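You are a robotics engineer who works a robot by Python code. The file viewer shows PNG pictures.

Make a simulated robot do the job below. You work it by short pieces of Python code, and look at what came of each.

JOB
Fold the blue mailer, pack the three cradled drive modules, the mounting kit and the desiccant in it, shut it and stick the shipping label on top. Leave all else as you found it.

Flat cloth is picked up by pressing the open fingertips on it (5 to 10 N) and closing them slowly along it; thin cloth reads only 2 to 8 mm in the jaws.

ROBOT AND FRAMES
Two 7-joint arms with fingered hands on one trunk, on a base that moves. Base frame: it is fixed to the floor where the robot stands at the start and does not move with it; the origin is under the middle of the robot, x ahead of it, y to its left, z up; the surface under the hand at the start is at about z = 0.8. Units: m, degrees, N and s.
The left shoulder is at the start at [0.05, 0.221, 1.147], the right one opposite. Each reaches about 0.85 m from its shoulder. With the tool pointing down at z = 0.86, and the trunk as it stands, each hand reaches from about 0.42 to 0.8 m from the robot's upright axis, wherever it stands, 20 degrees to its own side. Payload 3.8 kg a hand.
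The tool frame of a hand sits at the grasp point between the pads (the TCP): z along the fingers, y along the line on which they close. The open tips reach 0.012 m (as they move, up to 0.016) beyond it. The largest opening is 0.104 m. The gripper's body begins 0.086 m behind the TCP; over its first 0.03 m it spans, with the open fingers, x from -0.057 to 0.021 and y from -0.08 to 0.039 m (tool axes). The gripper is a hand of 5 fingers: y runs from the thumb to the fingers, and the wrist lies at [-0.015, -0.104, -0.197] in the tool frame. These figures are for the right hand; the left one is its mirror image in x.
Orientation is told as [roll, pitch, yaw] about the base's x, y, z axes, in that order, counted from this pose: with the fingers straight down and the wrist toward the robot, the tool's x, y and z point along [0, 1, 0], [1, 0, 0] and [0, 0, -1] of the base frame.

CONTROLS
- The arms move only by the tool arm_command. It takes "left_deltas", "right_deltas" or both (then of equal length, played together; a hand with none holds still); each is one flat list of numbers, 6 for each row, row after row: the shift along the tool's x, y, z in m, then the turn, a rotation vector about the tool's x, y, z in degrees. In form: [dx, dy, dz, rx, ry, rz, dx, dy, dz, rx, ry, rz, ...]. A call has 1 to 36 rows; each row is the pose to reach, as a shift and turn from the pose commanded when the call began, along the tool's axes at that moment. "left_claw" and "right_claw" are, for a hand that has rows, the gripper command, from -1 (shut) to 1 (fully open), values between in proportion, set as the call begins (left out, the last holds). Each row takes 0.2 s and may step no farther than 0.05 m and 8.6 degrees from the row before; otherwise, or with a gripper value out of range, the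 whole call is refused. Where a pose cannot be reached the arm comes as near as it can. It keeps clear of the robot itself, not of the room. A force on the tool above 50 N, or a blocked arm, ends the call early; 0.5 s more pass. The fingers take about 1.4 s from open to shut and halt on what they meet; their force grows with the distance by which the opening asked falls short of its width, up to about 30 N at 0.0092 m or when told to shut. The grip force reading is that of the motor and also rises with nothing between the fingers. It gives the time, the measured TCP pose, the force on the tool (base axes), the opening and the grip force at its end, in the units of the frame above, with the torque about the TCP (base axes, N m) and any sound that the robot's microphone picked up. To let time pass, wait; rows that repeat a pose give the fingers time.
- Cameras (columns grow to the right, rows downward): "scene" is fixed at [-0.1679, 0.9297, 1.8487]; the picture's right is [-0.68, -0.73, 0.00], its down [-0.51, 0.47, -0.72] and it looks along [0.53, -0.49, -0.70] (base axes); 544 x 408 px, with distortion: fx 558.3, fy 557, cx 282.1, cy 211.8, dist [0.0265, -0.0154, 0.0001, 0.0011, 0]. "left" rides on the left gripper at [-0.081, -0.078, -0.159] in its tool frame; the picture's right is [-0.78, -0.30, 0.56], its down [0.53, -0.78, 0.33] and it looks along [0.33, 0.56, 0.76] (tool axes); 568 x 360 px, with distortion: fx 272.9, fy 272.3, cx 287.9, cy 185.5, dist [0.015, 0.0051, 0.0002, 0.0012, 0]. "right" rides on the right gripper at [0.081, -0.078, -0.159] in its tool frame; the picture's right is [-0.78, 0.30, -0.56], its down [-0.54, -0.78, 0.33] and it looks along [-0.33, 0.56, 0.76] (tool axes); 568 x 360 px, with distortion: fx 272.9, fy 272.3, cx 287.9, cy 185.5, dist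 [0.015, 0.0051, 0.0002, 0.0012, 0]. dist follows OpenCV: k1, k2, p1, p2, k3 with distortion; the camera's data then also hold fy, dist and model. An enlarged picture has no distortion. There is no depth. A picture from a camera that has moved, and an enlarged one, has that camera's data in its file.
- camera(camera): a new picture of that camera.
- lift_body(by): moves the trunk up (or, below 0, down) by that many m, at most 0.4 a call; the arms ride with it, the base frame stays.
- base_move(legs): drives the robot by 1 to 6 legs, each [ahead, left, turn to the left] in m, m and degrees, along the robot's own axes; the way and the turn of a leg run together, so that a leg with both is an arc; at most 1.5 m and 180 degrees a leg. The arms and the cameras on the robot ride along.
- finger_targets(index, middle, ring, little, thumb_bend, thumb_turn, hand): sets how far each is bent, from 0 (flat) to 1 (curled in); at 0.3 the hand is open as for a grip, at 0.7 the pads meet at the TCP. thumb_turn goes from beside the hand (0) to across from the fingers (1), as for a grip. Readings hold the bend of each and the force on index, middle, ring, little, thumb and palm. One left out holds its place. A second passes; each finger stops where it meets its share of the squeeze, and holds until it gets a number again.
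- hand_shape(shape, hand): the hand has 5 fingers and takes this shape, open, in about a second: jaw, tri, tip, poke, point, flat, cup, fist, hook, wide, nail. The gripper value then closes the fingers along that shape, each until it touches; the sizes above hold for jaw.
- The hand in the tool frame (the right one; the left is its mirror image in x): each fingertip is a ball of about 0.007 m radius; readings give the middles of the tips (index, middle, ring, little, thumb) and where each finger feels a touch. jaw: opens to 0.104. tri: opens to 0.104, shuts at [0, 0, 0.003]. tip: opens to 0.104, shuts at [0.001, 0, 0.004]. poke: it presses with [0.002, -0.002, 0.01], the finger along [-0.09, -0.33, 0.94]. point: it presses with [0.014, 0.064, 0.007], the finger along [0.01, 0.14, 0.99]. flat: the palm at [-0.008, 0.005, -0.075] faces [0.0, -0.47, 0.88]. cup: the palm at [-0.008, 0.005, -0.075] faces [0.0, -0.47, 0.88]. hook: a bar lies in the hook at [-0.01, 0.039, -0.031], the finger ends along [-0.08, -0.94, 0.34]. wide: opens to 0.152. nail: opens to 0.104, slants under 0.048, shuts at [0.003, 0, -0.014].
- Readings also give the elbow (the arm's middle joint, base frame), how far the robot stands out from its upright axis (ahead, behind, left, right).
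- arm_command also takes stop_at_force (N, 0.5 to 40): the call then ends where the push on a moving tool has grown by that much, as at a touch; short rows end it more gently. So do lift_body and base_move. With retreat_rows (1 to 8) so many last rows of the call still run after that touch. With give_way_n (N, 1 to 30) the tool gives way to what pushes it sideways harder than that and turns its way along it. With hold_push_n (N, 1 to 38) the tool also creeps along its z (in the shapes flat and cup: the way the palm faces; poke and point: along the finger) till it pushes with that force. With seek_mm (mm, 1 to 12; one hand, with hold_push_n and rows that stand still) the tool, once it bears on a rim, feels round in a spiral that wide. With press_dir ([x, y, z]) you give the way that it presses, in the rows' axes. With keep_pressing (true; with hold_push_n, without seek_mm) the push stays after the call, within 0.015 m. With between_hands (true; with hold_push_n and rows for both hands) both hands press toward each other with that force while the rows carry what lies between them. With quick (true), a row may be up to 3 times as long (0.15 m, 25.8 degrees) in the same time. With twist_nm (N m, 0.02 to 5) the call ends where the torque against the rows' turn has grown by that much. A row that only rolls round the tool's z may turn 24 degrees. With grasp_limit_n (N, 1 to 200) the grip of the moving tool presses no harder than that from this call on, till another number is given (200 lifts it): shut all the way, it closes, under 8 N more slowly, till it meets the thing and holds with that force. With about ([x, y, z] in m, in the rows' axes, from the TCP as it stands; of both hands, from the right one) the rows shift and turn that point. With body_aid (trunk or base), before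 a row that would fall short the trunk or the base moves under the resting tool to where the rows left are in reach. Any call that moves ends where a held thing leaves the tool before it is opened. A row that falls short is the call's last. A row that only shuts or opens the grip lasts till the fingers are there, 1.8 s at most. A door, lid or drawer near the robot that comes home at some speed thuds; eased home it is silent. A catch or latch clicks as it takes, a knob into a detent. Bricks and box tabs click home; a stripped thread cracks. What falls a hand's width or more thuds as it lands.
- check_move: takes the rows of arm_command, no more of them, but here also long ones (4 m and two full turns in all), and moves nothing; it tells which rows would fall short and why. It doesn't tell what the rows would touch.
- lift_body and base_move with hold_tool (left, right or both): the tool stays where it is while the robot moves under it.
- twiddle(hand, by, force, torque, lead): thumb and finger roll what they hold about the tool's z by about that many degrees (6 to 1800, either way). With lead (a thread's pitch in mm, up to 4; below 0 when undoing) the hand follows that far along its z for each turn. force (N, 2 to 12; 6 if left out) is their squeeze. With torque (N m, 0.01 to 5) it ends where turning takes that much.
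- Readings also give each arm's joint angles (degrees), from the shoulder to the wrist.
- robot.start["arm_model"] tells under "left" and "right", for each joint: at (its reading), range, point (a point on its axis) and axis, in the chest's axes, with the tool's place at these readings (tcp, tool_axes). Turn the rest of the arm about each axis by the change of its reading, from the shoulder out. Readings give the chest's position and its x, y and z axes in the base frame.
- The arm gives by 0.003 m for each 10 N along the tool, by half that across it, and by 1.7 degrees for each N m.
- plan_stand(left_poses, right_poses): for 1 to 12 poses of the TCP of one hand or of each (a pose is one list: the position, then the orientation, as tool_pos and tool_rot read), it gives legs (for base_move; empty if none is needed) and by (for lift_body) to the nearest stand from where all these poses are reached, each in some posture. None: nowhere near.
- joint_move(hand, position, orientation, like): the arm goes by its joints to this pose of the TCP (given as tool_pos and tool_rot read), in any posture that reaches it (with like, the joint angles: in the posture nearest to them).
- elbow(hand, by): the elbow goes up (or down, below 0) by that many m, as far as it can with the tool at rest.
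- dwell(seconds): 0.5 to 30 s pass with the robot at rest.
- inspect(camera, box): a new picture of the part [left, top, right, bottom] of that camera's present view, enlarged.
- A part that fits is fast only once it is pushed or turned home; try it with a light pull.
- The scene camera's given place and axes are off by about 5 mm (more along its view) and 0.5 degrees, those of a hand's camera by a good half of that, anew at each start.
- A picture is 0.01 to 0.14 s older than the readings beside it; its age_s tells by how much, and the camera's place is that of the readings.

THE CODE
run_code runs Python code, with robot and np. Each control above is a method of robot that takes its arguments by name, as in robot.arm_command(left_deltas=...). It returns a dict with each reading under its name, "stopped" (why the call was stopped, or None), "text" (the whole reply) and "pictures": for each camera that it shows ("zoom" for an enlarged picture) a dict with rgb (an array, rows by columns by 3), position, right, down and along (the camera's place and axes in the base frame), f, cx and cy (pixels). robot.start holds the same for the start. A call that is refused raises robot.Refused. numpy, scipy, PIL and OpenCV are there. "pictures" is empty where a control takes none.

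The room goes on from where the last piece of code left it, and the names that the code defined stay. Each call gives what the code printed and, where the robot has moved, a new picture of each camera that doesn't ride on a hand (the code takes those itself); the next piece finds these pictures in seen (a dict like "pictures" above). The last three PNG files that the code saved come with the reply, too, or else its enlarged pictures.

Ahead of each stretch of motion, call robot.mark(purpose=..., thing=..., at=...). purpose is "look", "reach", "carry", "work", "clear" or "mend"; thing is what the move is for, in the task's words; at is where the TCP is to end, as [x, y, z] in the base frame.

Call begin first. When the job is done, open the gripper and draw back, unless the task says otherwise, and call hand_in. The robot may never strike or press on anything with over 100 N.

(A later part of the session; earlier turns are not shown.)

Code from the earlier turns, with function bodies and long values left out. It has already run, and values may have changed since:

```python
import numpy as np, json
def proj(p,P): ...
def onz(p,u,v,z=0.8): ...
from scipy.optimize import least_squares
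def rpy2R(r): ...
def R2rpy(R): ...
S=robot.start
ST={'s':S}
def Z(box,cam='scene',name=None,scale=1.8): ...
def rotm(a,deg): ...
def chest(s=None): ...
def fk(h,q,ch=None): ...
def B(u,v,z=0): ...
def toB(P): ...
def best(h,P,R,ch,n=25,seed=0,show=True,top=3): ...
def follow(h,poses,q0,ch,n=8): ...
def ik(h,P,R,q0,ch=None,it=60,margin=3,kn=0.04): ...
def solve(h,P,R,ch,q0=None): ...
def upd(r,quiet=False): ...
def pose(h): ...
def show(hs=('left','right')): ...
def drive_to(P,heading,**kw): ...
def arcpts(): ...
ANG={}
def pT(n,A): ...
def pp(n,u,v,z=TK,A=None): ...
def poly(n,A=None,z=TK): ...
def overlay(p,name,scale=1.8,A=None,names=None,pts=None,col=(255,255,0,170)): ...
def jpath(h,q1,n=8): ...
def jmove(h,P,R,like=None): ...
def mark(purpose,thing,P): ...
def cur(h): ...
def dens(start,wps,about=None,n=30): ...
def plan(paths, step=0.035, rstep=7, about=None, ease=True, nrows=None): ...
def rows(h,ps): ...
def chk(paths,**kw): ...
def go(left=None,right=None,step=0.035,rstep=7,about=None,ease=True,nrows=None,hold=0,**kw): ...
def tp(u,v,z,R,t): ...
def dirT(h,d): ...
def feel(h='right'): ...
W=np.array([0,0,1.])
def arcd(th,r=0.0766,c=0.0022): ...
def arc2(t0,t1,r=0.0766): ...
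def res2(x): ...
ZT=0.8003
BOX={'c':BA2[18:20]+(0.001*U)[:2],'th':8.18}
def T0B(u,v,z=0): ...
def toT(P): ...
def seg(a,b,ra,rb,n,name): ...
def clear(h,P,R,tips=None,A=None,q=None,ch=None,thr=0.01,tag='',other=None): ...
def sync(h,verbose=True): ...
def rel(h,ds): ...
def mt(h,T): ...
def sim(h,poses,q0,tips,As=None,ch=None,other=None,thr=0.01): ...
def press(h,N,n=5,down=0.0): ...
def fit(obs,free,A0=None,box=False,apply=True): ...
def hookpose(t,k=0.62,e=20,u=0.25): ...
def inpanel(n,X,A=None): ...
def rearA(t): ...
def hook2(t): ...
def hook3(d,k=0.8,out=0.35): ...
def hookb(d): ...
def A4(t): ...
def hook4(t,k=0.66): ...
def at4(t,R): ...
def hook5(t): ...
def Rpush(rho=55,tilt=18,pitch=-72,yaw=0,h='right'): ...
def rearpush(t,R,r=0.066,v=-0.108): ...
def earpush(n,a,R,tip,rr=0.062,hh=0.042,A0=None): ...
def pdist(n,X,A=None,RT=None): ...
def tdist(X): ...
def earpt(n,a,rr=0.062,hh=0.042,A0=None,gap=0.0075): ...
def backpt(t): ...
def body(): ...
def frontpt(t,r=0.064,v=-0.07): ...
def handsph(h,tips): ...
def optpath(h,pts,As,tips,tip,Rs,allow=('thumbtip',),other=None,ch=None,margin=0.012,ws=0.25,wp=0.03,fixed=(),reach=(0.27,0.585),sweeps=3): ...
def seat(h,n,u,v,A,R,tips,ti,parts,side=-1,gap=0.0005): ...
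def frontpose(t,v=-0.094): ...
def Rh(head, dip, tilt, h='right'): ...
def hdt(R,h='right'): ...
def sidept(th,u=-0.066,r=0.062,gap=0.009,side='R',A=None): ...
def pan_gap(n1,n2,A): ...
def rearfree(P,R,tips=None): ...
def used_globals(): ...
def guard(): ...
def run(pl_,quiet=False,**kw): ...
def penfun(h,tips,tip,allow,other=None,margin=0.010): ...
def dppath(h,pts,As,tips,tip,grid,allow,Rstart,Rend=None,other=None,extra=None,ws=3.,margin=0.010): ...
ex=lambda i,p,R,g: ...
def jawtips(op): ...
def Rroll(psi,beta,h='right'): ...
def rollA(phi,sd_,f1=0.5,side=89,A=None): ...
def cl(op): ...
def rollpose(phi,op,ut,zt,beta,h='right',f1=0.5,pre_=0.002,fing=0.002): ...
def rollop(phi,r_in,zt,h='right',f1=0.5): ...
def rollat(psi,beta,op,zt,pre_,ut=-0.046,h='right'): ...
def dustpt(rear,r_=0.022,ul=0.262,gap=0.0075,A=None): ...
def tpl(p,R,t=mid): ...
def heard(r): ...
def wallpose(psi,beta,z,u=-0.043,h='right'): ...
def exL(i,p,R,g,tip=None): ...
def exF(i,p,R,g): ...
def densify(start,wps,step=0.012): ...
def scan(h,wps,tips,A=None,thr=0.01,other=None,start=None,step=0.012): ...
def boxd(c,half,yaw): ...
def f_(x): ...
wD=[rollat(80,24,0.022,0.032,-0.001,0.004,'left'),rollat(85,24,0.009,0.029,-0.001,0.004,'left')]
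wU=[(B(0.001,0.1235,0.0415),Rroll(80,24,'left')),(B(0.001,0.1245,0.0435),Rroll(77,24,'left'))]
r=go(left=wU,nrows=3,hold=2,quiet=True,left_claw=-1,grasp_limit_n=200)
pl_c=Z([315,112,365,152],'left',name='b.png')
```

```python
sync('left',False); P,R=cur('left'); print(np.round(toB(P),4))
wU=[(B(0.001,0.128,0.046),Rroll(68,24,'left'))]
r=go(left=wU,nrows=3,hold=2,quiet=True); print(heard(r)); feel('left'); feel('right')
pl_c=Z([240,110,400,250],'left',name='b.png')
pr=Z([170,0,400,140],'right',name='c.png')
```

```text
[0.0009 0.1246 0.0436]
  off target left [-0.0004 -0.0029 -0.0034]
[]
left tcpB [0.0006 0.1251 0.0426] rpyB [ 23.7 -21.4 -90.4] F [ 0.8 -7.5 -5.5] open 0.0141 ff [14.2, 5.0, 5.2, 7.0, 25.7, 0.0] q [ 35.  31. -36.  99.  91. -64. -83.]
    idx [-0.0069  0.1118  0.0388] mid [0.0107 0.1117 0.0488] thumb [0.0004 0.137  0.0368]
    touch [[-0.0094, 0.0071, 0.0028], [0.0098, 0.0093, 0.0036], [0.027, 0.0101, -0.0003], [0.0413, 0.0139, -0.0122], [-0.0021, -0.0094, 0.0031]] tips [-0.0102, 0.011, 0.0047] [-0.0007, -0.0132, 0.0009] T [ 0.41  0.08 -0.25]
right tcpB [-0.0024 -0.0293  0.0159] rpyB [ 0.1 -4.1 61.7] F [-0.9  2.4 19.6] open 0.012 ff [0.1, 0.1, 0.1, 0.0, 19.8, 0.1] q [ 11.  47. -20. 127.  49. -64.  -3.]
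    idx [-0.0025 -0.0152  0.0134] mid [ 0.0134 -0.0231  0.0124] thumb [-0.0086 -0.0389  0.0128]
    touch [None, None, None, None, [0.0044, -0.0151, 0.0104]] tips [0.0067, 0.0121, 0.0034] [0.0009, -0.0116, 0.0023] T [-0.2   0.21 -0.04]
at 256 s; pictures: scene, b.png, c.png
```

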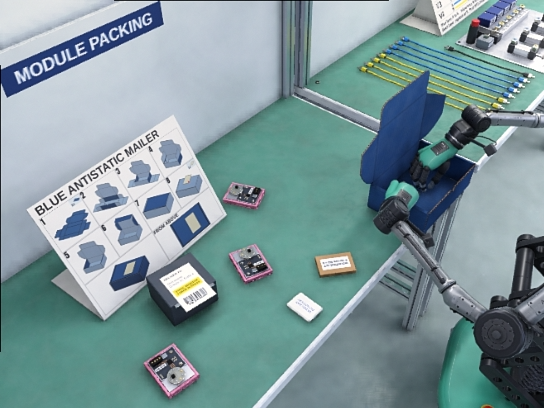

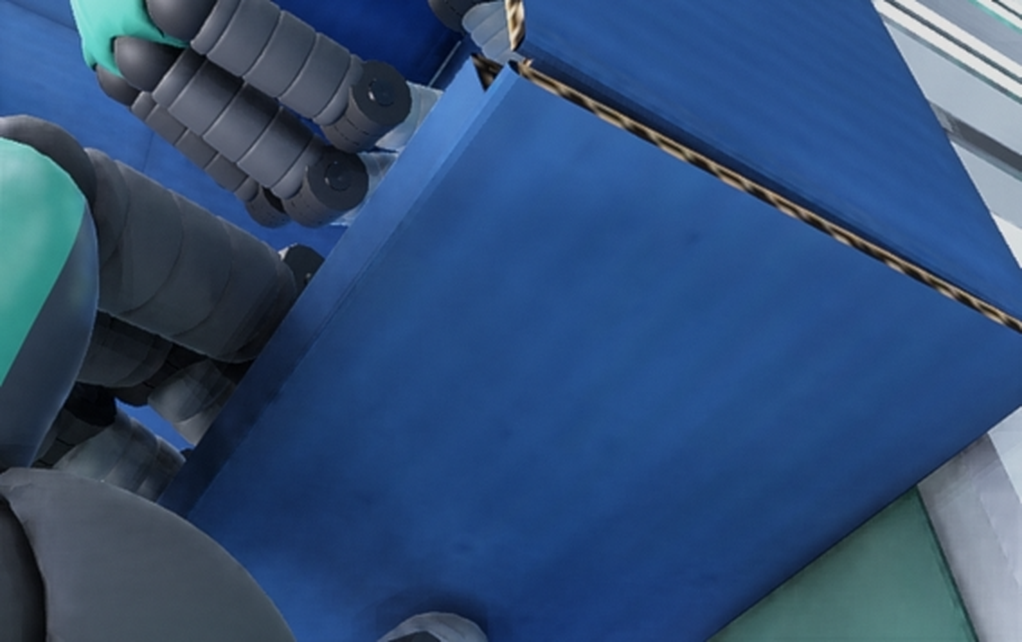

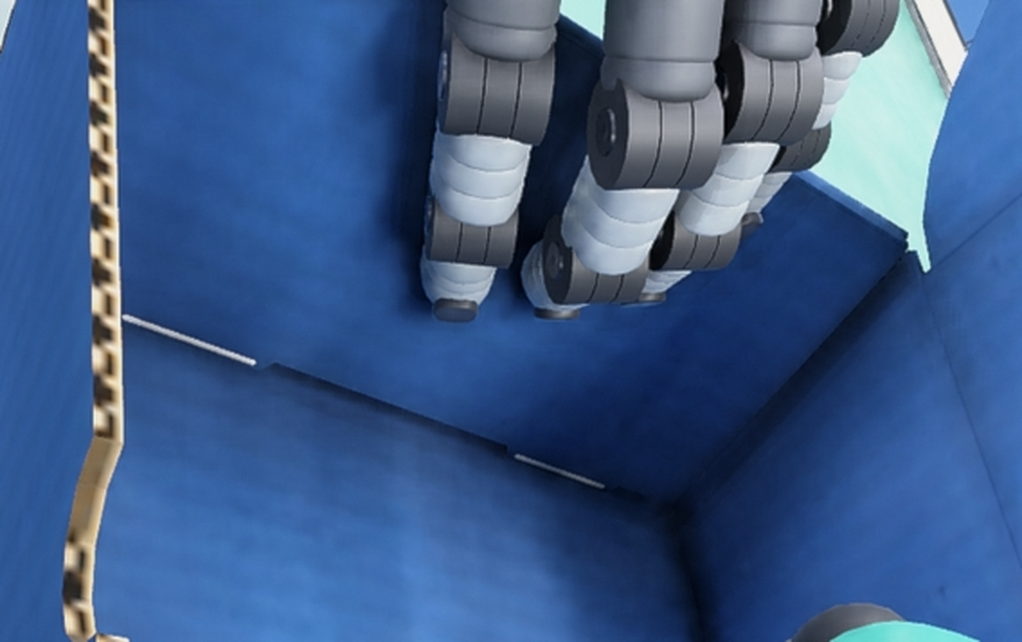

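```python
sync('left',False)
wN=[(B(0.001,0.1255,0.032),Rroll(78,18,'left')),(B(0.001,0.1245,0.0145),Rroll(88,11,'left'))]
r=go(left=wN,step=0.01,rstep=7,quiet=True,left_claw=-1,grasp_limit_n=8); print(heard(r)); feel('left')
pr=Z([170,0,400,140],'right',name='a.png')
sync('left',False); P,R=pose('left'); pb_=toB(P)
r=go(left=[(B(0.001,0.1265,pb_[2]+0.003),Rroll(82,11,'left'))],nrows=4,hold=2,quiet=True,left_claw=-1,grasp_limit_n=200); print(heard(r)); feel('left'); feel('right')
pr=Z([170,0,400,140],'right',name='c.png')
```

```text
off target left [ 0.0019 -0.0019  0.0073]
[]
left tcpB [0.0029 0.1226 0.0218] rpyB [ 12.1  -3.3 -89.7] F [ 1.6 -1.   9.3] open 0.0193 ff [5.0, 1.4, 2.2, 0.1, 5.3, 0.1] q [ 48.  26. -47.  93.  77. -75. -67.]
    idx [-0.0011  0.1076  0.0178] mid [0.0144 0.1077 0.0227] thumb [0.0021 0.1388 0.0189]
    touch [[-0.0041, 0.0093, 0.0042], [0.011, 0.0088, 0.0047], [0.0281, 0.0085, 0.0005], None, [-0.0009, -0.0099, 0.0024]] tips [-0.0051, 0.0147, 0.0039] [-0.0012, -0.0163, 0.0018] T [-0.04 -0.02 -0.07]
[]
left tcpB [0.0018 0.1259 0.0214] rpyB [ 10.1  -7.4 -89.9] F [-0.1 -1.9 -2.3] open 0.0087 ff [13.7, 5.0, 2.0, 2.6, 22.2, 0.0] q [ 48.  26. -45.  91.  82. -76. -70.]
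    idx [-0.0038  0.1171  0.0182] mid [0.0122 0.1171 0.0214] thumb [0.0004 0.1359 0.0185]
    touch [[-0.0063, 0.0042, 0.0029], [0.0114, 0.0048, 0.0016], [0.027, 0.0044, -0.0012], [0.0416, 0.0072, -0.0125], [-0.0007, -0.0049, 0.0012]] tips [-0.0063, 0.0083, 0.0032] [-0.0016, -0.0103, 0.0013] T [ 0.08  0.11 -0.14]
right tcpB [-0.0018 -0.0273  0.0162] rpyB [ 0.  -4.  61.7] F [-1.   2.  22.8] open 0.0114 ff [0.0, 0.0, 0.0, 0.1, 22.6, 0.0] q [ 11.  47. -20. 127.  49. -64.  -3.]
    idx [-0.0018 -0.0133  0.0137] mid [ 0.014  -0.0212  0.0127] thumb [-0.0084 -0.0398  0.0116]
    touch [None, None, None, None, [0.0045, -0.0166, 0.0126]] tips [0.0067, 0.0121, 0.0034] [-0.0001, -0.0144, 0.0036] T [-0.26  0.26 -0.02]
at 259 s; pictures: scene, a.png, c.png
```

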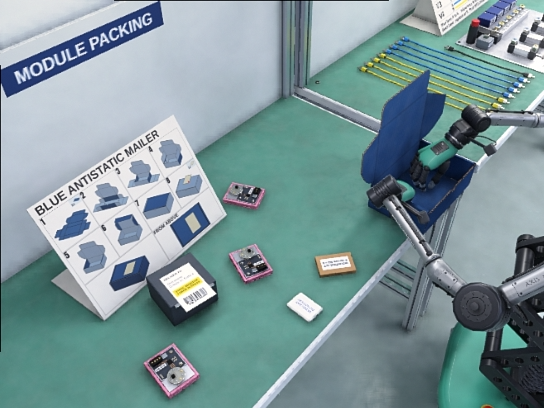

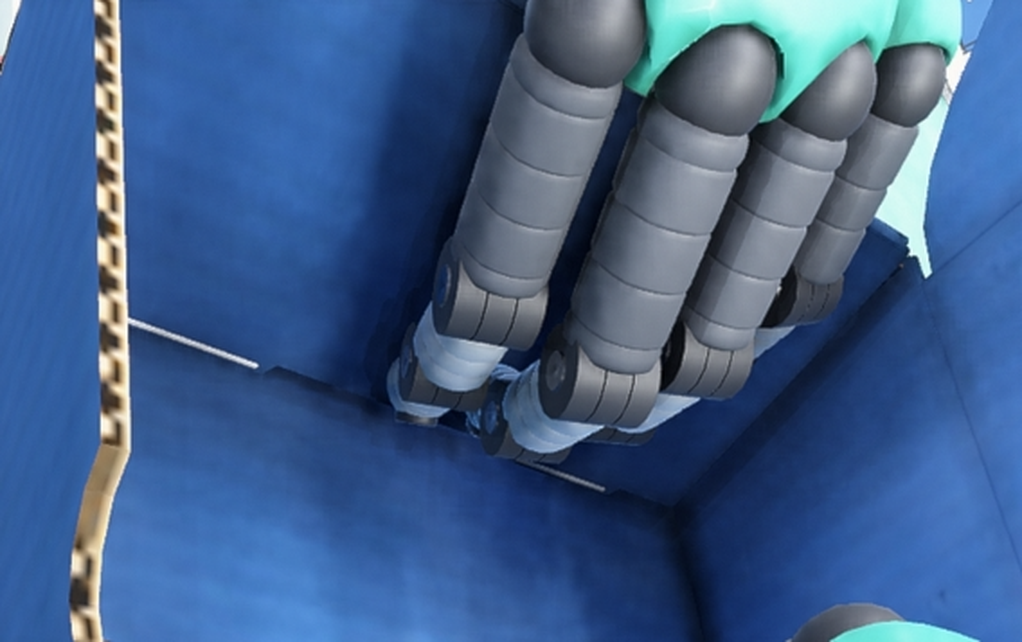

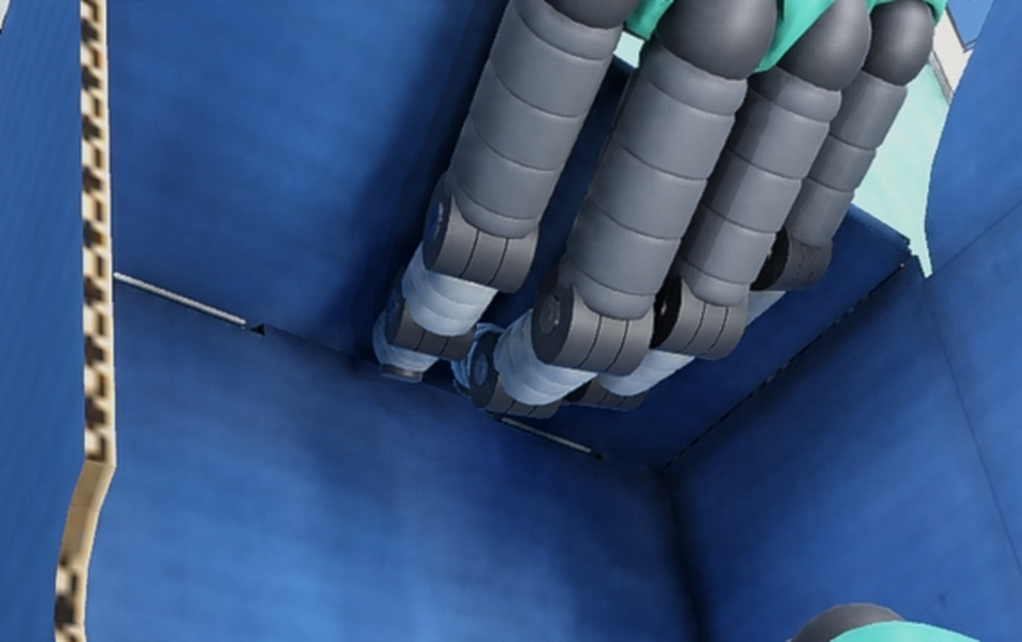

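```python
ANG.update(spL=78,inL=103)
Tt=mt('left',jawtips(0.01)); c_,rad_,nm_=handsph('left',Tt)
for psi,beta in [(86,16),(86,22),(86,26),(86,30),(90,26)]:
    R=Rroll(psi,beta,'left')
    for z in np.arange(0.04,0.005,-0.0005):
        P=B(0.002,0.1238,z); X=P+c_@R.T; d=pdist('spL',X)-rad_
        if d.min()<0: break
    i=d.argmin(); print(psi,beta,'tcp z',round(z,4),nm_[i],np.round(toB(X[i]),3),'tips z',np.round([toB(P+R@t)[2] for t in Tt],4))
sync('left',False)
wN=[(B(0.002,0.1262,0.020),Rroll(87,20,'left')),(B(0.002,0.1262,0.0185),Rroll(88,26,'left')),(B(0.002,0.1262,0.012),Rroll(88,28,'left'))]
mark('work','left double wall of the mailer (press the spine down)',wN[-1][0])
r=go(left=wN,step=0.003,rstep=4,ease=False,quiet=True,left_claw=-1,grasp_limit_n=14,stop_at_force=24); print(heard(r)); feel('left'); feel('right')
pr=Z([170,0,400,140],'right',name='c.png')
```

```text
86 16 tcp z 0.0135 palm [-0.032  0.118  0.097] tips z [0.0076 0.0121 0.0205 0.0369 0.0085]
86 22 tcp z 0.0175 palm [-0.04   0.118  0.097] tips z [0.0112 0.0174 0.0272 0.0447 0.0126]
86 26 tcp z 0.0205 palm [-0.046  0.117  0.097] tips z [0.014  0.0213 0.032  0.05   0.0157]
86 30 tcp z 0.024 palm [-0.051  0.117  0.097] tips z [0.0173 0.0256 0.0372 0.0558 0.0194]
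90 26 tcp z 0.019 palm [-0.046  0.112  0.095] tips z [0.0116 0.0189 0.0296 0.0476 0.0151]
  off target left [-0.0005  0.0001  0.0058]
['heard: click, click']
left tcpB [0.0015 0.1263 0.0178] rpyB [ 28.5  -2.7 -89.7] F [-1.6  2.4 10.9] open 0.0108 ff [7.6, 3.1, 0.6, 0.5, 12.9, 0.0] q [ 40.  32. -46. 106.  69. -62. -72.]
    idx [-0.0008  0.118   0.0138] mid [0.012  0.1178 0.0218] thumb [0.0013 0.1373 0.0165]
    touch [[-0.0048, 0.0028, 0.0032], [0.0113, 0.0041, 0.0019], [0.0269, 0.0032, 0.001], [0.0412, 0.0048, -0.0125], [0.0005, -0.0062, 0.0009]] tips [-0.0042, 0.0081, 0.0027] [-0.0005, -0.0111, 0.0006] T [-0.02  0.04  0.03]
right tcpB [-0.0048 -0.0288  0.0146] rpyB [-0.1 -3.9 61.7] F [-0.8  0.5 21.1] open 0.0103 ff [0.0, 0.1, 0.0, 0.1, 21.5, 0.1] q [ 11.  47. -20. 127.  49. -64.  -3.]
    idx [-0.0048 -0.0148  0.012 ] mid [ 0.011  -0.0227  0.0111] thumb [-0.0097 -0.0397  0.0112]
    touch [None, None, None, None, [0.0031, -0.0164, 0.0125]] tips [0.0067, 0.0121, 0.0034] [-0.0008, -0.0121, 0.0026] T [-0.23  0.22 -0.01]
at 261 s; pictures: scene, c.png
```

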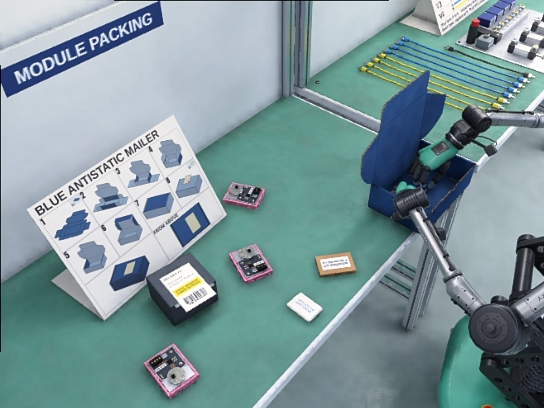

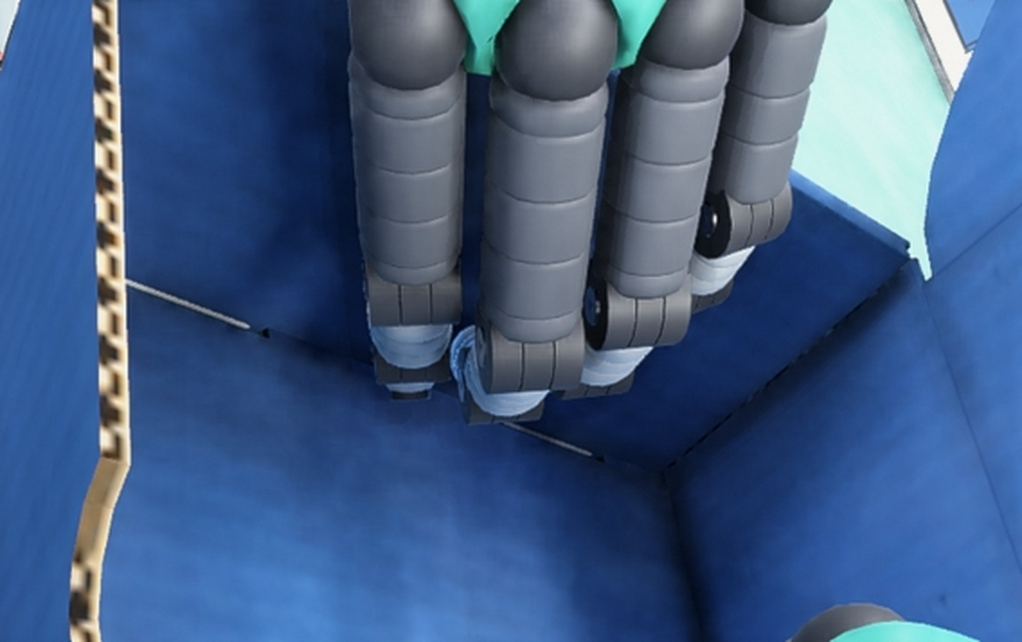

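```python
ANG.update(spL=88,inL=92,spR=88,inR=92)
p1=Z([25,110,135,230],name='a.png'); p2=Z([120,110,235,260],name='b.png'); p3=Z([50,200,190,320],name='c.png')
```

```text
at 261 s; pictures: a.png, b.png, c.png
```

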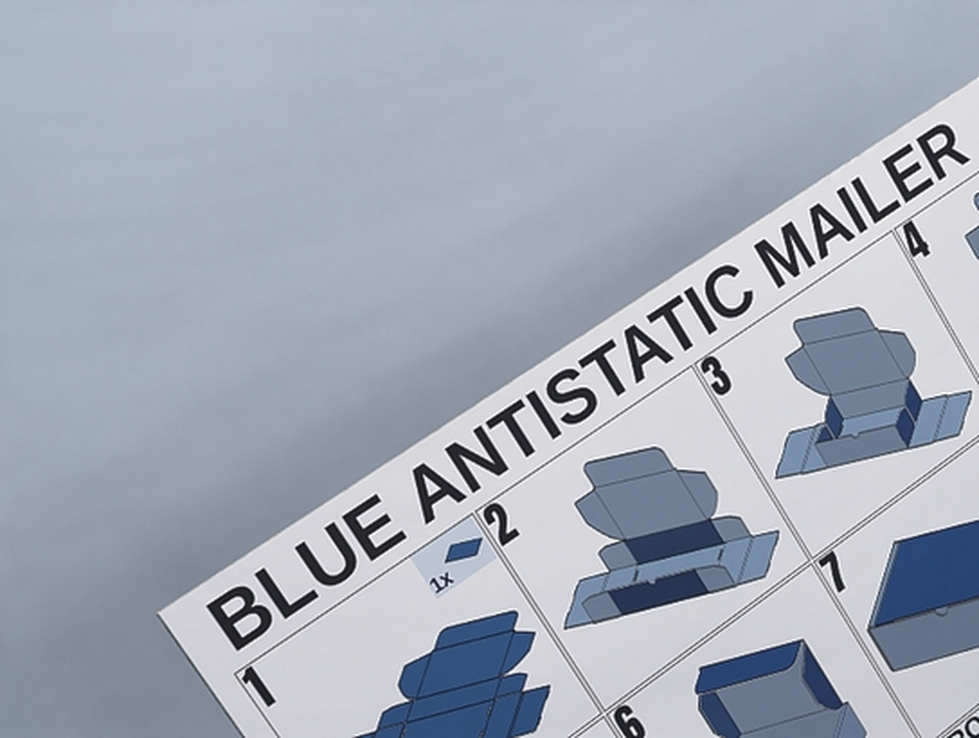

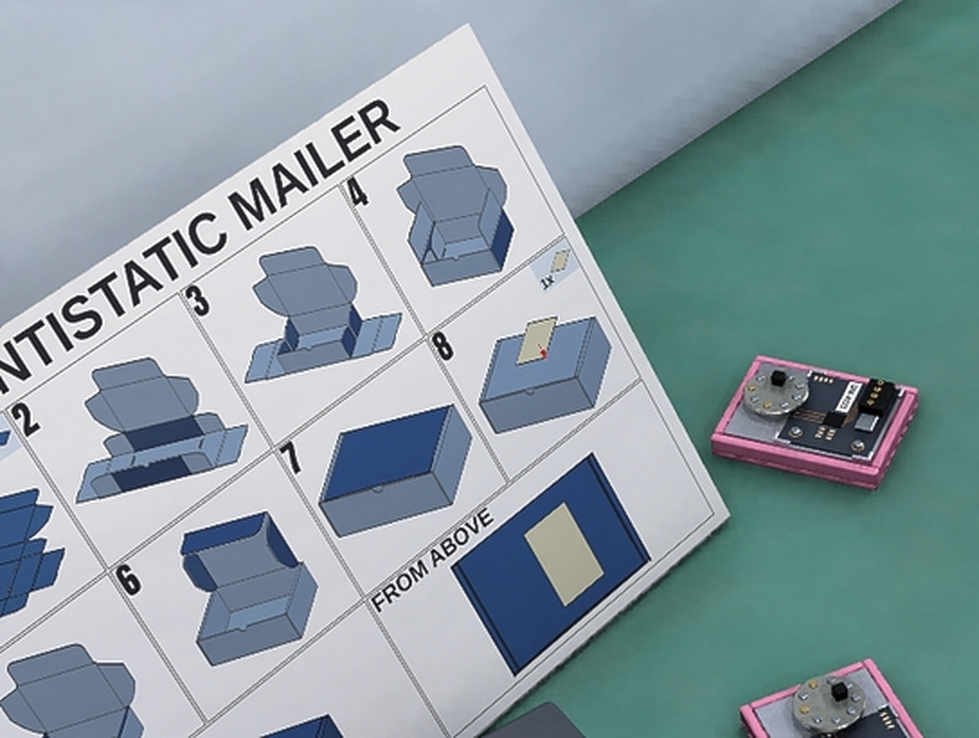

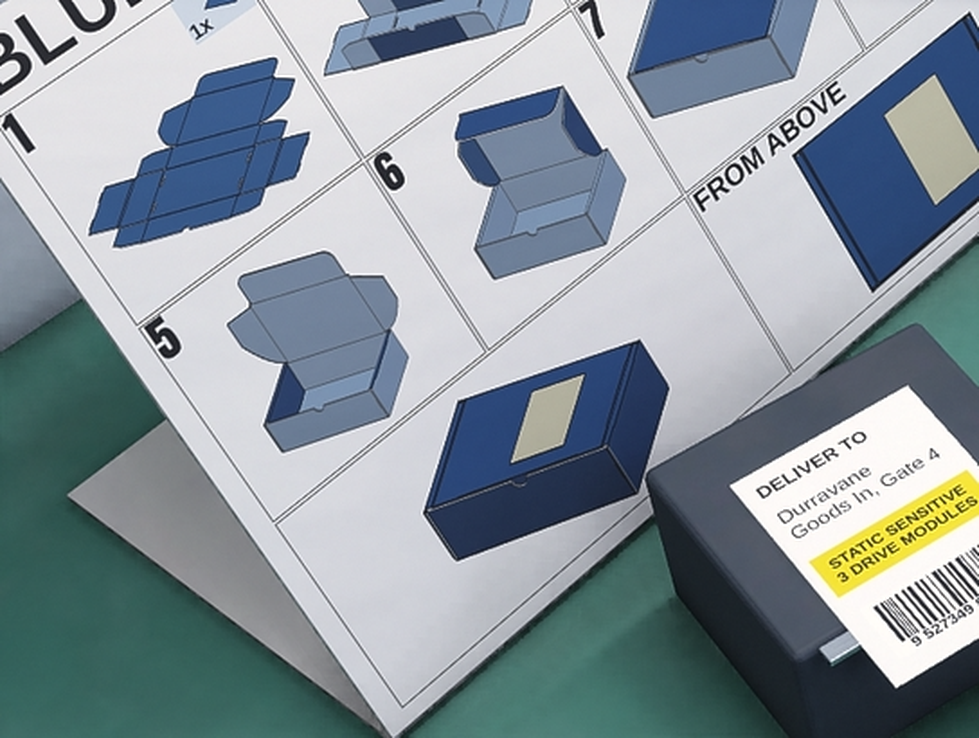

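```python
pm1=Z([216,174,272,216],name='a.png'); pm2=Z([216,238,284,289],name='b.png'); pm3=Z([132,338,216,401],name='c.png')
```

```text
at 261 s; pictures: a.png, b.png, c.png
```

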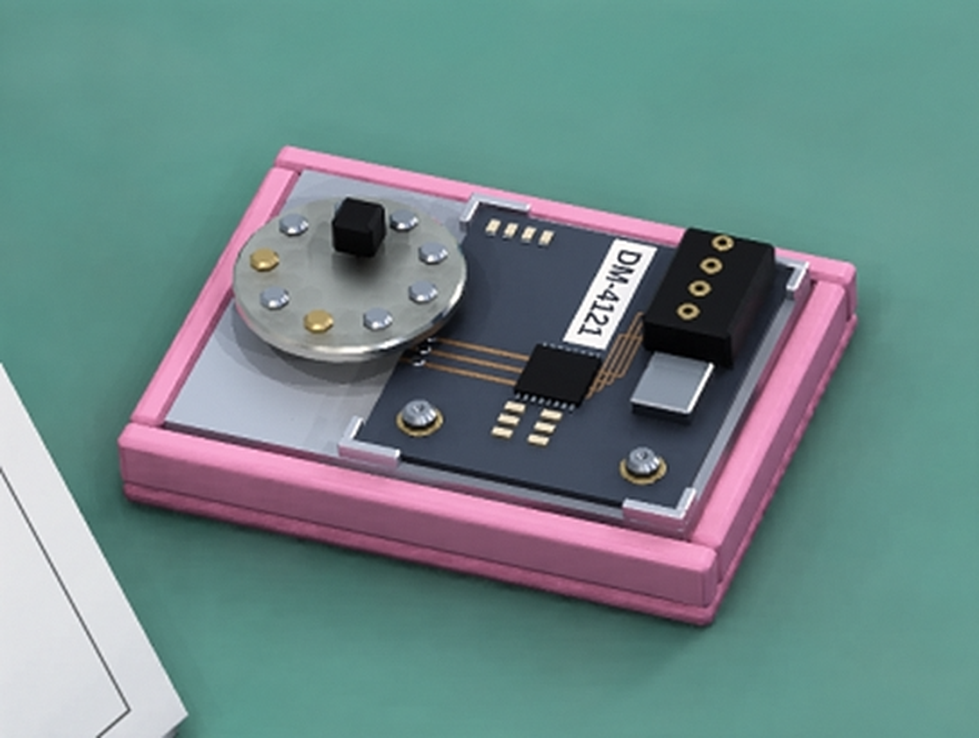

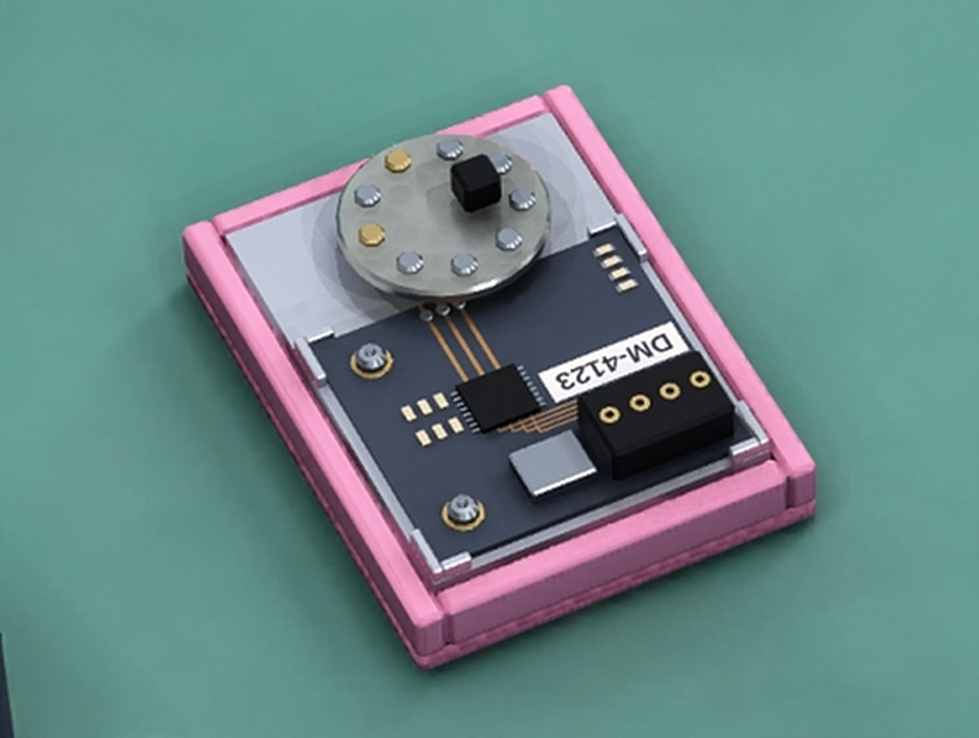

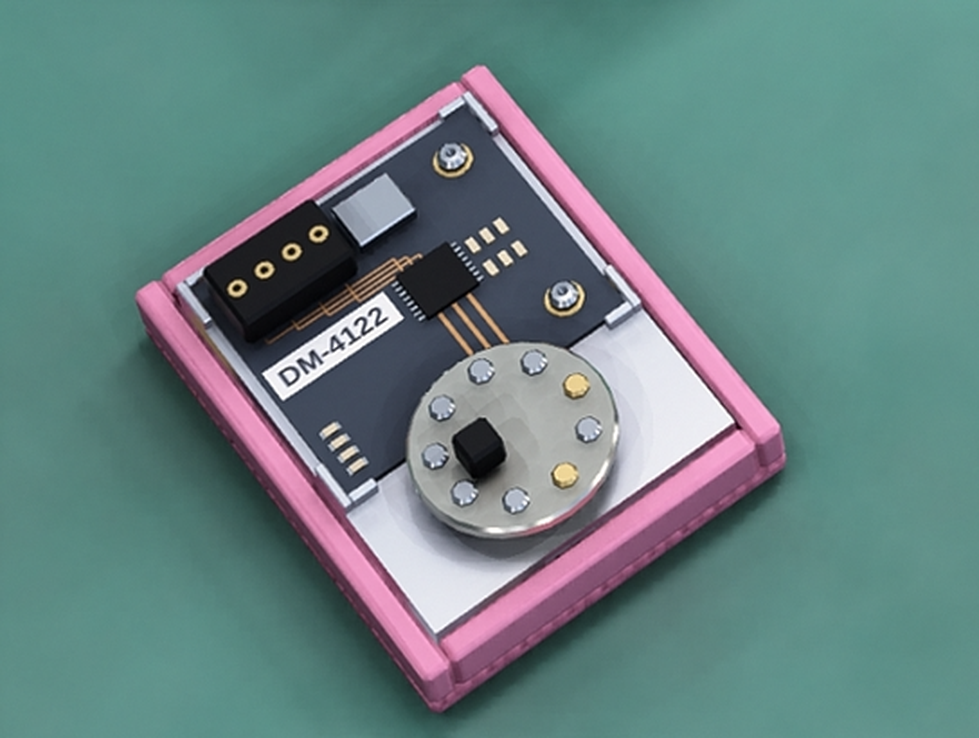

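```python
pk=Z([308,245,364,287],name='a.png'); pd_=Z([278,285,334,327],name='b.png'); plb=Z([130,243,245,329],name='c.png')
```

```text
at 261 s; pictures: a.png, b.png, c.png
```

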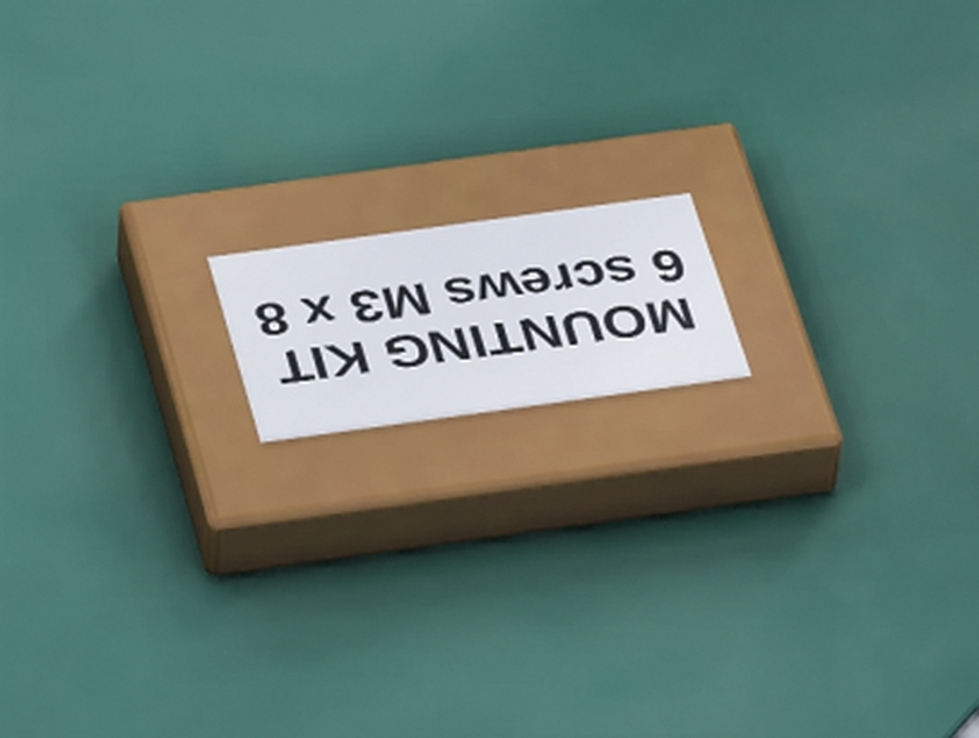

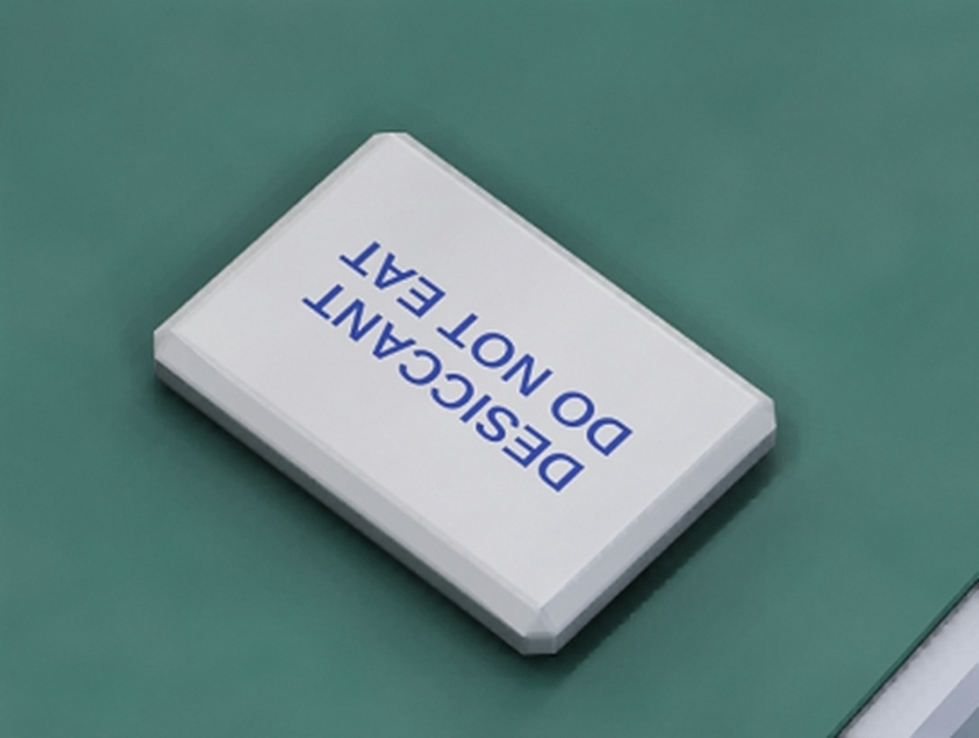

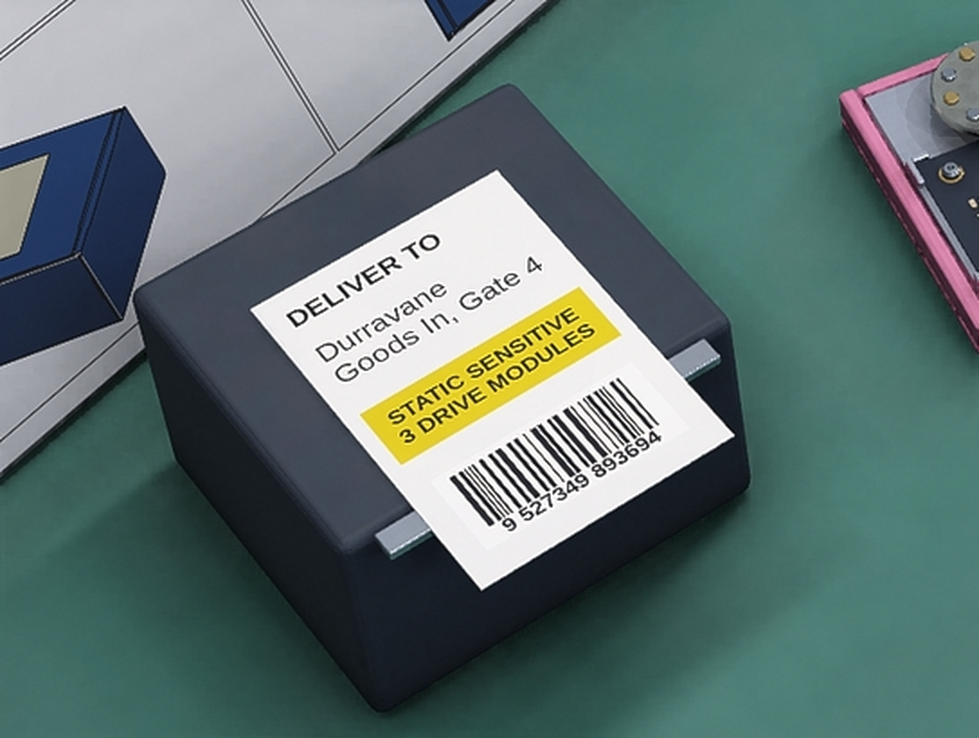

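```python
def cub(p,top,bot,sc=1.8,z0=0.0):
    top=np.array(top,float)/sc-0.5; G=np.array([onz(p,*t,ZT+0.015) if onz.__code__.co_argcount>=4 else onz(p,t,ZT+0.015) for t in top])
    c=G.mean(0); e=G[1]-G[0]; yaw=np.degrees(np.arctan2(e[1],e[0])); L=np.linalg.norm(e); Wd=np.linalg.norm(G[2]-G[1]); sg=np.sign(np.cross(e,G[2]-G[1])[2])
    S_=np.array([[-1,-sg],[1,-sg],[1,sg],[-1,sg]])/2
    def pts_(x,z): return np.array([np.r_[x[:2],ZT+z]+rotm([0,0,1],x[2])@[s[0]*x[3],s[1]*x[4],0] for s in S_])
    def f(x):
        o=list((proj(p,pts_(x,x[5]))-top).ravel()); Bt=pts_(x,z0)
        for i,b in bot.items(): o+=list(proj(p,Bt[i])-(np.array(b)/sc-0.5))
        return o
    s=least_squares(f,[c[0],c[1],yaw,L,Wd,0.02],x_scale=[1e-3,1e-3,1,1e-3,1e-3,1e-3]); x=s.x
    if x[3]<x[4]: x=np.array([x[0],x[1],x[2]+90,x[4],x[3],x[5]])
    x[2]=(x[2]-8.18+90)%180-90+8.18
    print('T',np.round(toT(np.r_[x[:2],ZT])[:2],4),'long axis vs T-u',round(x[2]-8.18,1),'size',np.round(x[3:],4),'rms px',round(float(np.sqrt(np.mean(s.fun**2))),1))
    return dict(c=np.r_[x[:2],ZT],yaw=x[2],L=x[3],W=x[4],H=x[5])
IT={}
IT['m1']=cub(pm1,[(281,143),(858,262),(716,556),(116,434)],{2:(714,627),3:(122,496),1:(859,320)})
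IT['m2']=cub(pm2,[(181,228),(567,83),(818,470),(424,628)],{3:(422,672),2:(818,514),0:(186,275)})
IT['m3']=cub(pm3,[(134,292),(481,63),(783,432),(430,684)],{3:(436,714),2:(789,466),0:(146,332)})
IT['kit']=cub(pk,[(121,204),(733,122),(843,441),(212,531)],{3:(208,576),2:(837,491),0:(117,252)})
IT['des']=cub(pd_,[(143,343),(390,124),(787,425),(540,648)],{3:(540,682),0:(146,382),2:(783,462)})
IT['disp']=cub(plb,[(130,293),(512,80),(732,322),(343,553)],{3:(380,716),2:(752,488),0:(176,460)})
```

```text
T [0.2434 0.2919] long axis vs T-u 21.6 size [0.0978 0.0717 0.0135] rms px 1.2
T [0.071  0.4661] long axis vs T-u -24.2 size [0.0976 0.0729 0.0118] rms px 0.7
T [0.0111 0.7863] long axis vs T-u -11.2 size [0.0972 0.0727 0.0121] rms px 0.8
T [-0.0925  0.34  ] long axis vs T-u 48.3 size [0.0889 0.0593 0.0103] rms px 0.5
T [-0.11    0.4884] long axis vs T-u -5.1 size [0.069  0.0478 0.0083] rms px 1.1
T [0.1261 0.6371] long axis vs T-u 77.3 size [0.1172 0.1068 0.0721] rms px 0.5
at 261 s; pictures: none, as the robot has not moved
```

```python
def RT(roll=0,pitch=0,yaw=0): return rotm([0,0,1],8.18)@rpy2R([roll,pitch,yaw])
def standT(u,v,turn=0,dz=0):
    Rb=rotm([0,0,1],8.18+turn); o=T0B(u,v,0); o[2]=0
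    cp,cR=chest(S); return o+Rb@(cp-np.array([0,0.0045,0]))+[0,0,dz],Rb@cR
def itpose(n,across='L',z=0.013):
    it=IT[n]; y=it['yaw']-8.18-(0 if across=='L' else 90); return it['c']+W*z,RT(0,0,y)
def evalstand(st,bx,verbose=True):
    ch=standT(*st); L={'m1':itpose('m1'),'m2':itpose('m2'),'m3':itpose('m3'),'kit':itpose('kit','W'),'des':itpose('des')}
    Rb=rotm([0,0,1],8.18+bx[2])
    for n,v in (('sR',-0.075),('sL',0.06)): L[n]=(T0B(bx[0],bx[1],0.016)+Rb@[0,v,0],RT(0,0,bx[2]))
    cp,cR=ch
    for n,(P,R) in L.items():
        q,ep,er,pts=ik('left',P,R,[35,25,-48,102,8,-80,26],ch,it=80); sh=fk('left',q,ch)[2][1]
        print('  ',n,np.round(q).astype(int),round(ep,3),'wrist dist',round(np.linalg.norm(pts[5]-sh),3),'elbow in chest',np.round((pts[3]-cp)@cR,2))
    return L
for st,bx in [((-0.47,0.13,0,0),(0.0,0.0,0)),((-0.46,0.13,0,-0.04),(0.01,0.02,-12))]:
    print(st,bx); L=evalstand(st,bx)
ps_=[[float(a) for a in np.r_[P,R2rpy(R)]] for P,R in L.values()]
r_=robot.plan_stand(left_poses=ps_); print(r_['text'][:400]); print(np.round(toT(np.r_[ST['s']['robot x, y, heading'][:2],ZT]),3),ST['s']['stands out'])
```

```text
(-0.47, 0.13, 0, 0) (0.0, 0.0, 0)
   m1 [ 61   8 -33  53   5 -71  45] 0.0 wrist dist 0.582 elbow in chest [ 0.31  0.24 -0.12]
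   m2 [ 27  59 -21  96  66 -57  -9] 0.0 wrist dist 0.459 elbow in chest [ 0.14  0.46 -0.13]
   m3 [ 35  67 -15  46  96 -61 -55] 0.0 wrist dist 0.595 elbow in chest [ 0.13  0.49 -0.08]
   kit [  1  81 -18 133  61 -41   7] 0.0 wrist dist 0.302 elbow in chest [ 0.07  0.51 -0.05]
   des [-47  56  37 134  49 -52  19] 0.0 wrist dist 0.298 elbow in chest [-0.05  0.47 -0.12]
   sR [ 44 -20 -58  74 -11 -90  59] 0.0 wrist dist 0.531 elbow in chest [ 0.24  0.1  -0.18]
   sL [ 36   2 -52 102  -6 -94  52] 0.0 wrist dist 0.437 elbow in chest [ 0.23  0.21 -0.23]
(-0.46, 0.13, 0, -0.04) (0.01, 0.02, -12)
   m1 [ 61  10 -32  61   6 -78  44] 0.0 wrist dist 0.565 elbow in chest [ 0.31  0.25 -0.12]
   m2 [ 26  61 -16 101  68 -62  -7] 0.0 wrist dist 0.44 elbow in chest [ 0.13  0.47 -0.12]
   m3 [ 31  76 -19  53 105 -60 -51] 0.0 wrist dist 0.581 elbow in chest [ 0.11  0.5  -0.05]
   kit [ -7 103 -10 138  67 -29  19] 0.0 wrist dist 0.277 elbow in chest [0.08 0.51 0.06]
   des [-45  50  43 139  55 -61  14] 0.0 wrist dist 0.275 elbow in chest [-0.07  0.46 -0.14]
   sR [ 44 -12 -57  89  -3 -93  48] 0.0 wrist dist 0.484 elbow in chest [ 0.25  0.13 -0.19]
   sL [ 40   7 -48 107   6 -93  40] 0.0 wrist dist 0.416 elbow in chest [ 0.24  0.24 -0.21]
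legs: [[0.15, 0.15, 0.0], [0.0, 0.0, -30.0]]
by: 0.0
[-0.581 -0.022  0.   ] [0.51, 0.392, 0.438, 0.506]
at 261 s; pictures: scene
```

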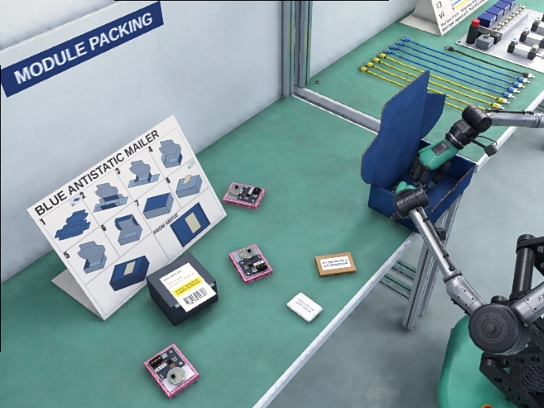

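```python
for st,bx in [((-0.49,0.15,-18,0),(0.0,0.02,-10)),((-0.49,0.14,-24,0),(0.0,0.02,-10))]:
    print(st,bx); L=evalstand(st,bx)
```

```text
(-0.49, 0.15, -18, 0) (0.0, 0.02, -10)
   m1 [ 48  28 -22  71   8 -78  49] 0.0 wrist dist 0.539 elbow in chest [ 0.25  0.35 -0.15]
   m2 [-32  68  30 106  73 -47  -4] 0.0 wrist dist 0.423 elbow in chest [ 0.01  0.5  -0.1 ]
   m3 [  7 103 -63  56  17  42  89] 0.0 wrist dist 0.576 elbow in chest [0.05 0.51 0.04]
   kit [ 16 116 -53 141  16 -14  72] 0.0 wrist dist 0.266 elbow in chest [0.03 0.49 0.11]
   des [-62  30  52 139  51 -50  11] 0.0 wrist dist 0.273 elbow in chest [-0.17  0.39 -0.13]
   sR [ 40   1 -48  94  -6 -94  55] 0.0 wrist dist 0.466 elbow in chest [ 0.24  0.2  -0.21]
   sL [ 30  22 -39 114   4 -92  49] 0.0 wrist dist 0.389 elbow in chest [ 0.2   0.31 -0.23]
(-0.49, 0.14, -24, 0) (0.0, 0.02, -10)
   m1 [ 40  37 -16  79  13 -79  51] 0.0 wrist dist 0.518 elbow in chest [ 0.21  0.39 -0.16]
   m2 [-41  57  45 107  73 -51 -10] 0.0 wrist dist 0.418 elbow in chest [-0.04  0.48 -0.12]
   m3 [  52  104 -104   50    9   46   91] 0.0 wrist dist 0.586 elbow in chest [0.   0.51 0.02]
   kit [ 32 122 -74 141   2  -9  83] 0.003 wrist dist 0.265 elbow in chest [-0.02  0.48  0.12]
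   des [ 43 135 -98 138 -26 -16 126] 0.0 wrist dist 0.277 elbow in chest [-0.09  0.45  0.13]
   sR [ 36   8 -44 102  -6 -96  56] 0.0 wrist dist 0.437 elbow in chest [ 0.23  0.24 -0.22]
   sL [ 25  29 -33 120   6 -93  52] 0.0 wrist dist 0.362 elbow in chest [ 0.17  0.35 -0.23]
at 261 s; pictures: none, as the robot has not moved
```

```python
pb=Z([330,110,510,290],name='a.png'); overlay(pb,'a.png',1.8)
print(np.round(toT(B(0,0,0)),4),BOX['th']-8.18); feel('left')
st1=(-0.51,0.05,-10,0); st2=(-0.55,0.48,0,0)
L=evalstand(st1,(0,-0.02,-8))
ch=standT(*st2); solve('left',*itpose('m3'),ch,[35,25,-48,102,8,-80,26]); solve('right',*itpose('m2'),ch,[35,25,-48,102,8,-80,26])
ch=standT(*st1); Rb=rotm([0,0,1],0.18)
solve('right',T0B(0,-0.02,0.016)+Rb@[0,0.076,0],RT(0,0,-8),ch,[35,25,-48,102,8,-80,26])
```

```text
[-0.1302 -0.014   0.    ] -2.093625094871552
left tcpB [0.0015 0.1263 0.0178] rpyB [ 28.5  -2.7 -89.7] F [-1.6  2.4 10.9] open 0.0108 ff [7.6, 3.1, 0.6, 0.5, 12.9, 0.0] q [ 40.  32. -46. 106.  69. -62. -72.]
    idx [-0.0008  0.118   0.0138] mid [0.012  0.1178 0.0218] thumb [0.0013 0.1373 0.0165]
    touch [[-0.0048, 0.0028, 0.0032], [0.0113, 0.0041, 0.0019], [0.0269, 0.0032, 0.001], [0.0412, 0.0048, -0.0125], [0.0005, -0.0062, 0.0009]] tips [-0.0042, 0.0081, 0.0027] [-0.0005, -0.0111, 0.0006] T [-0.02  0.04  0.03]
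   m1 [ 58  25 -25  54  13 -67  38] 0.0 wrist dist 0.58 elbow in chest [ 0.28  0.33 -0.12]
   m2 [ 10  75 -10  83  91 -47 -26] 0.0 wrist dist 0.504 elbow in chest [ 0.08  0.5  -0.07]
   m3 [-63 108  -7  32  33  46  87] 0.031 wrist dist 0.613 elbow in chest [0.13 0.5  0.01]
   kit [ -6 126 -35 125  58   8  33] 0.0 wrist dist 0.339 elbow in chest [0.08 0.47 0.15]
   des [ 29 122 -72 121   9  -3  94] 0.0 wrist dist 0.359 elbow in chest [-0.02  0.48  0.12]
   sR [ 40   2 -49  94  -3 -91  50] 0.0 wrist dist 0.465 elbow in chest [ 0.24  0.21 -0.21]
   sL [ 32  22 -39 111   8 -88  44] 0.0 wrist dist 0.401 elbow in chest [ 0.21  0.31 -0.22]
   left [ 30.  50. -22.  98.  48. -63.  11.] 0.0 0.0 elbow [-0.31  0.92  0.17] wrist [0.01 0.84 0.21]
   right [ 52.  -4. -41.  69.  -8. -88.  61.] 0.0001 0.0 elbow [-0.17  0.3   0.15] wrist [0.08 0.51 0.21]
   right [ 42.  -4. -52.  88.  -4. -89.  50.] 0.0 0.0 elbow [-0.18 -0.16  0.12] wrist [0.03 0.07 0.21]
at 261 s; pictures: a.png
```

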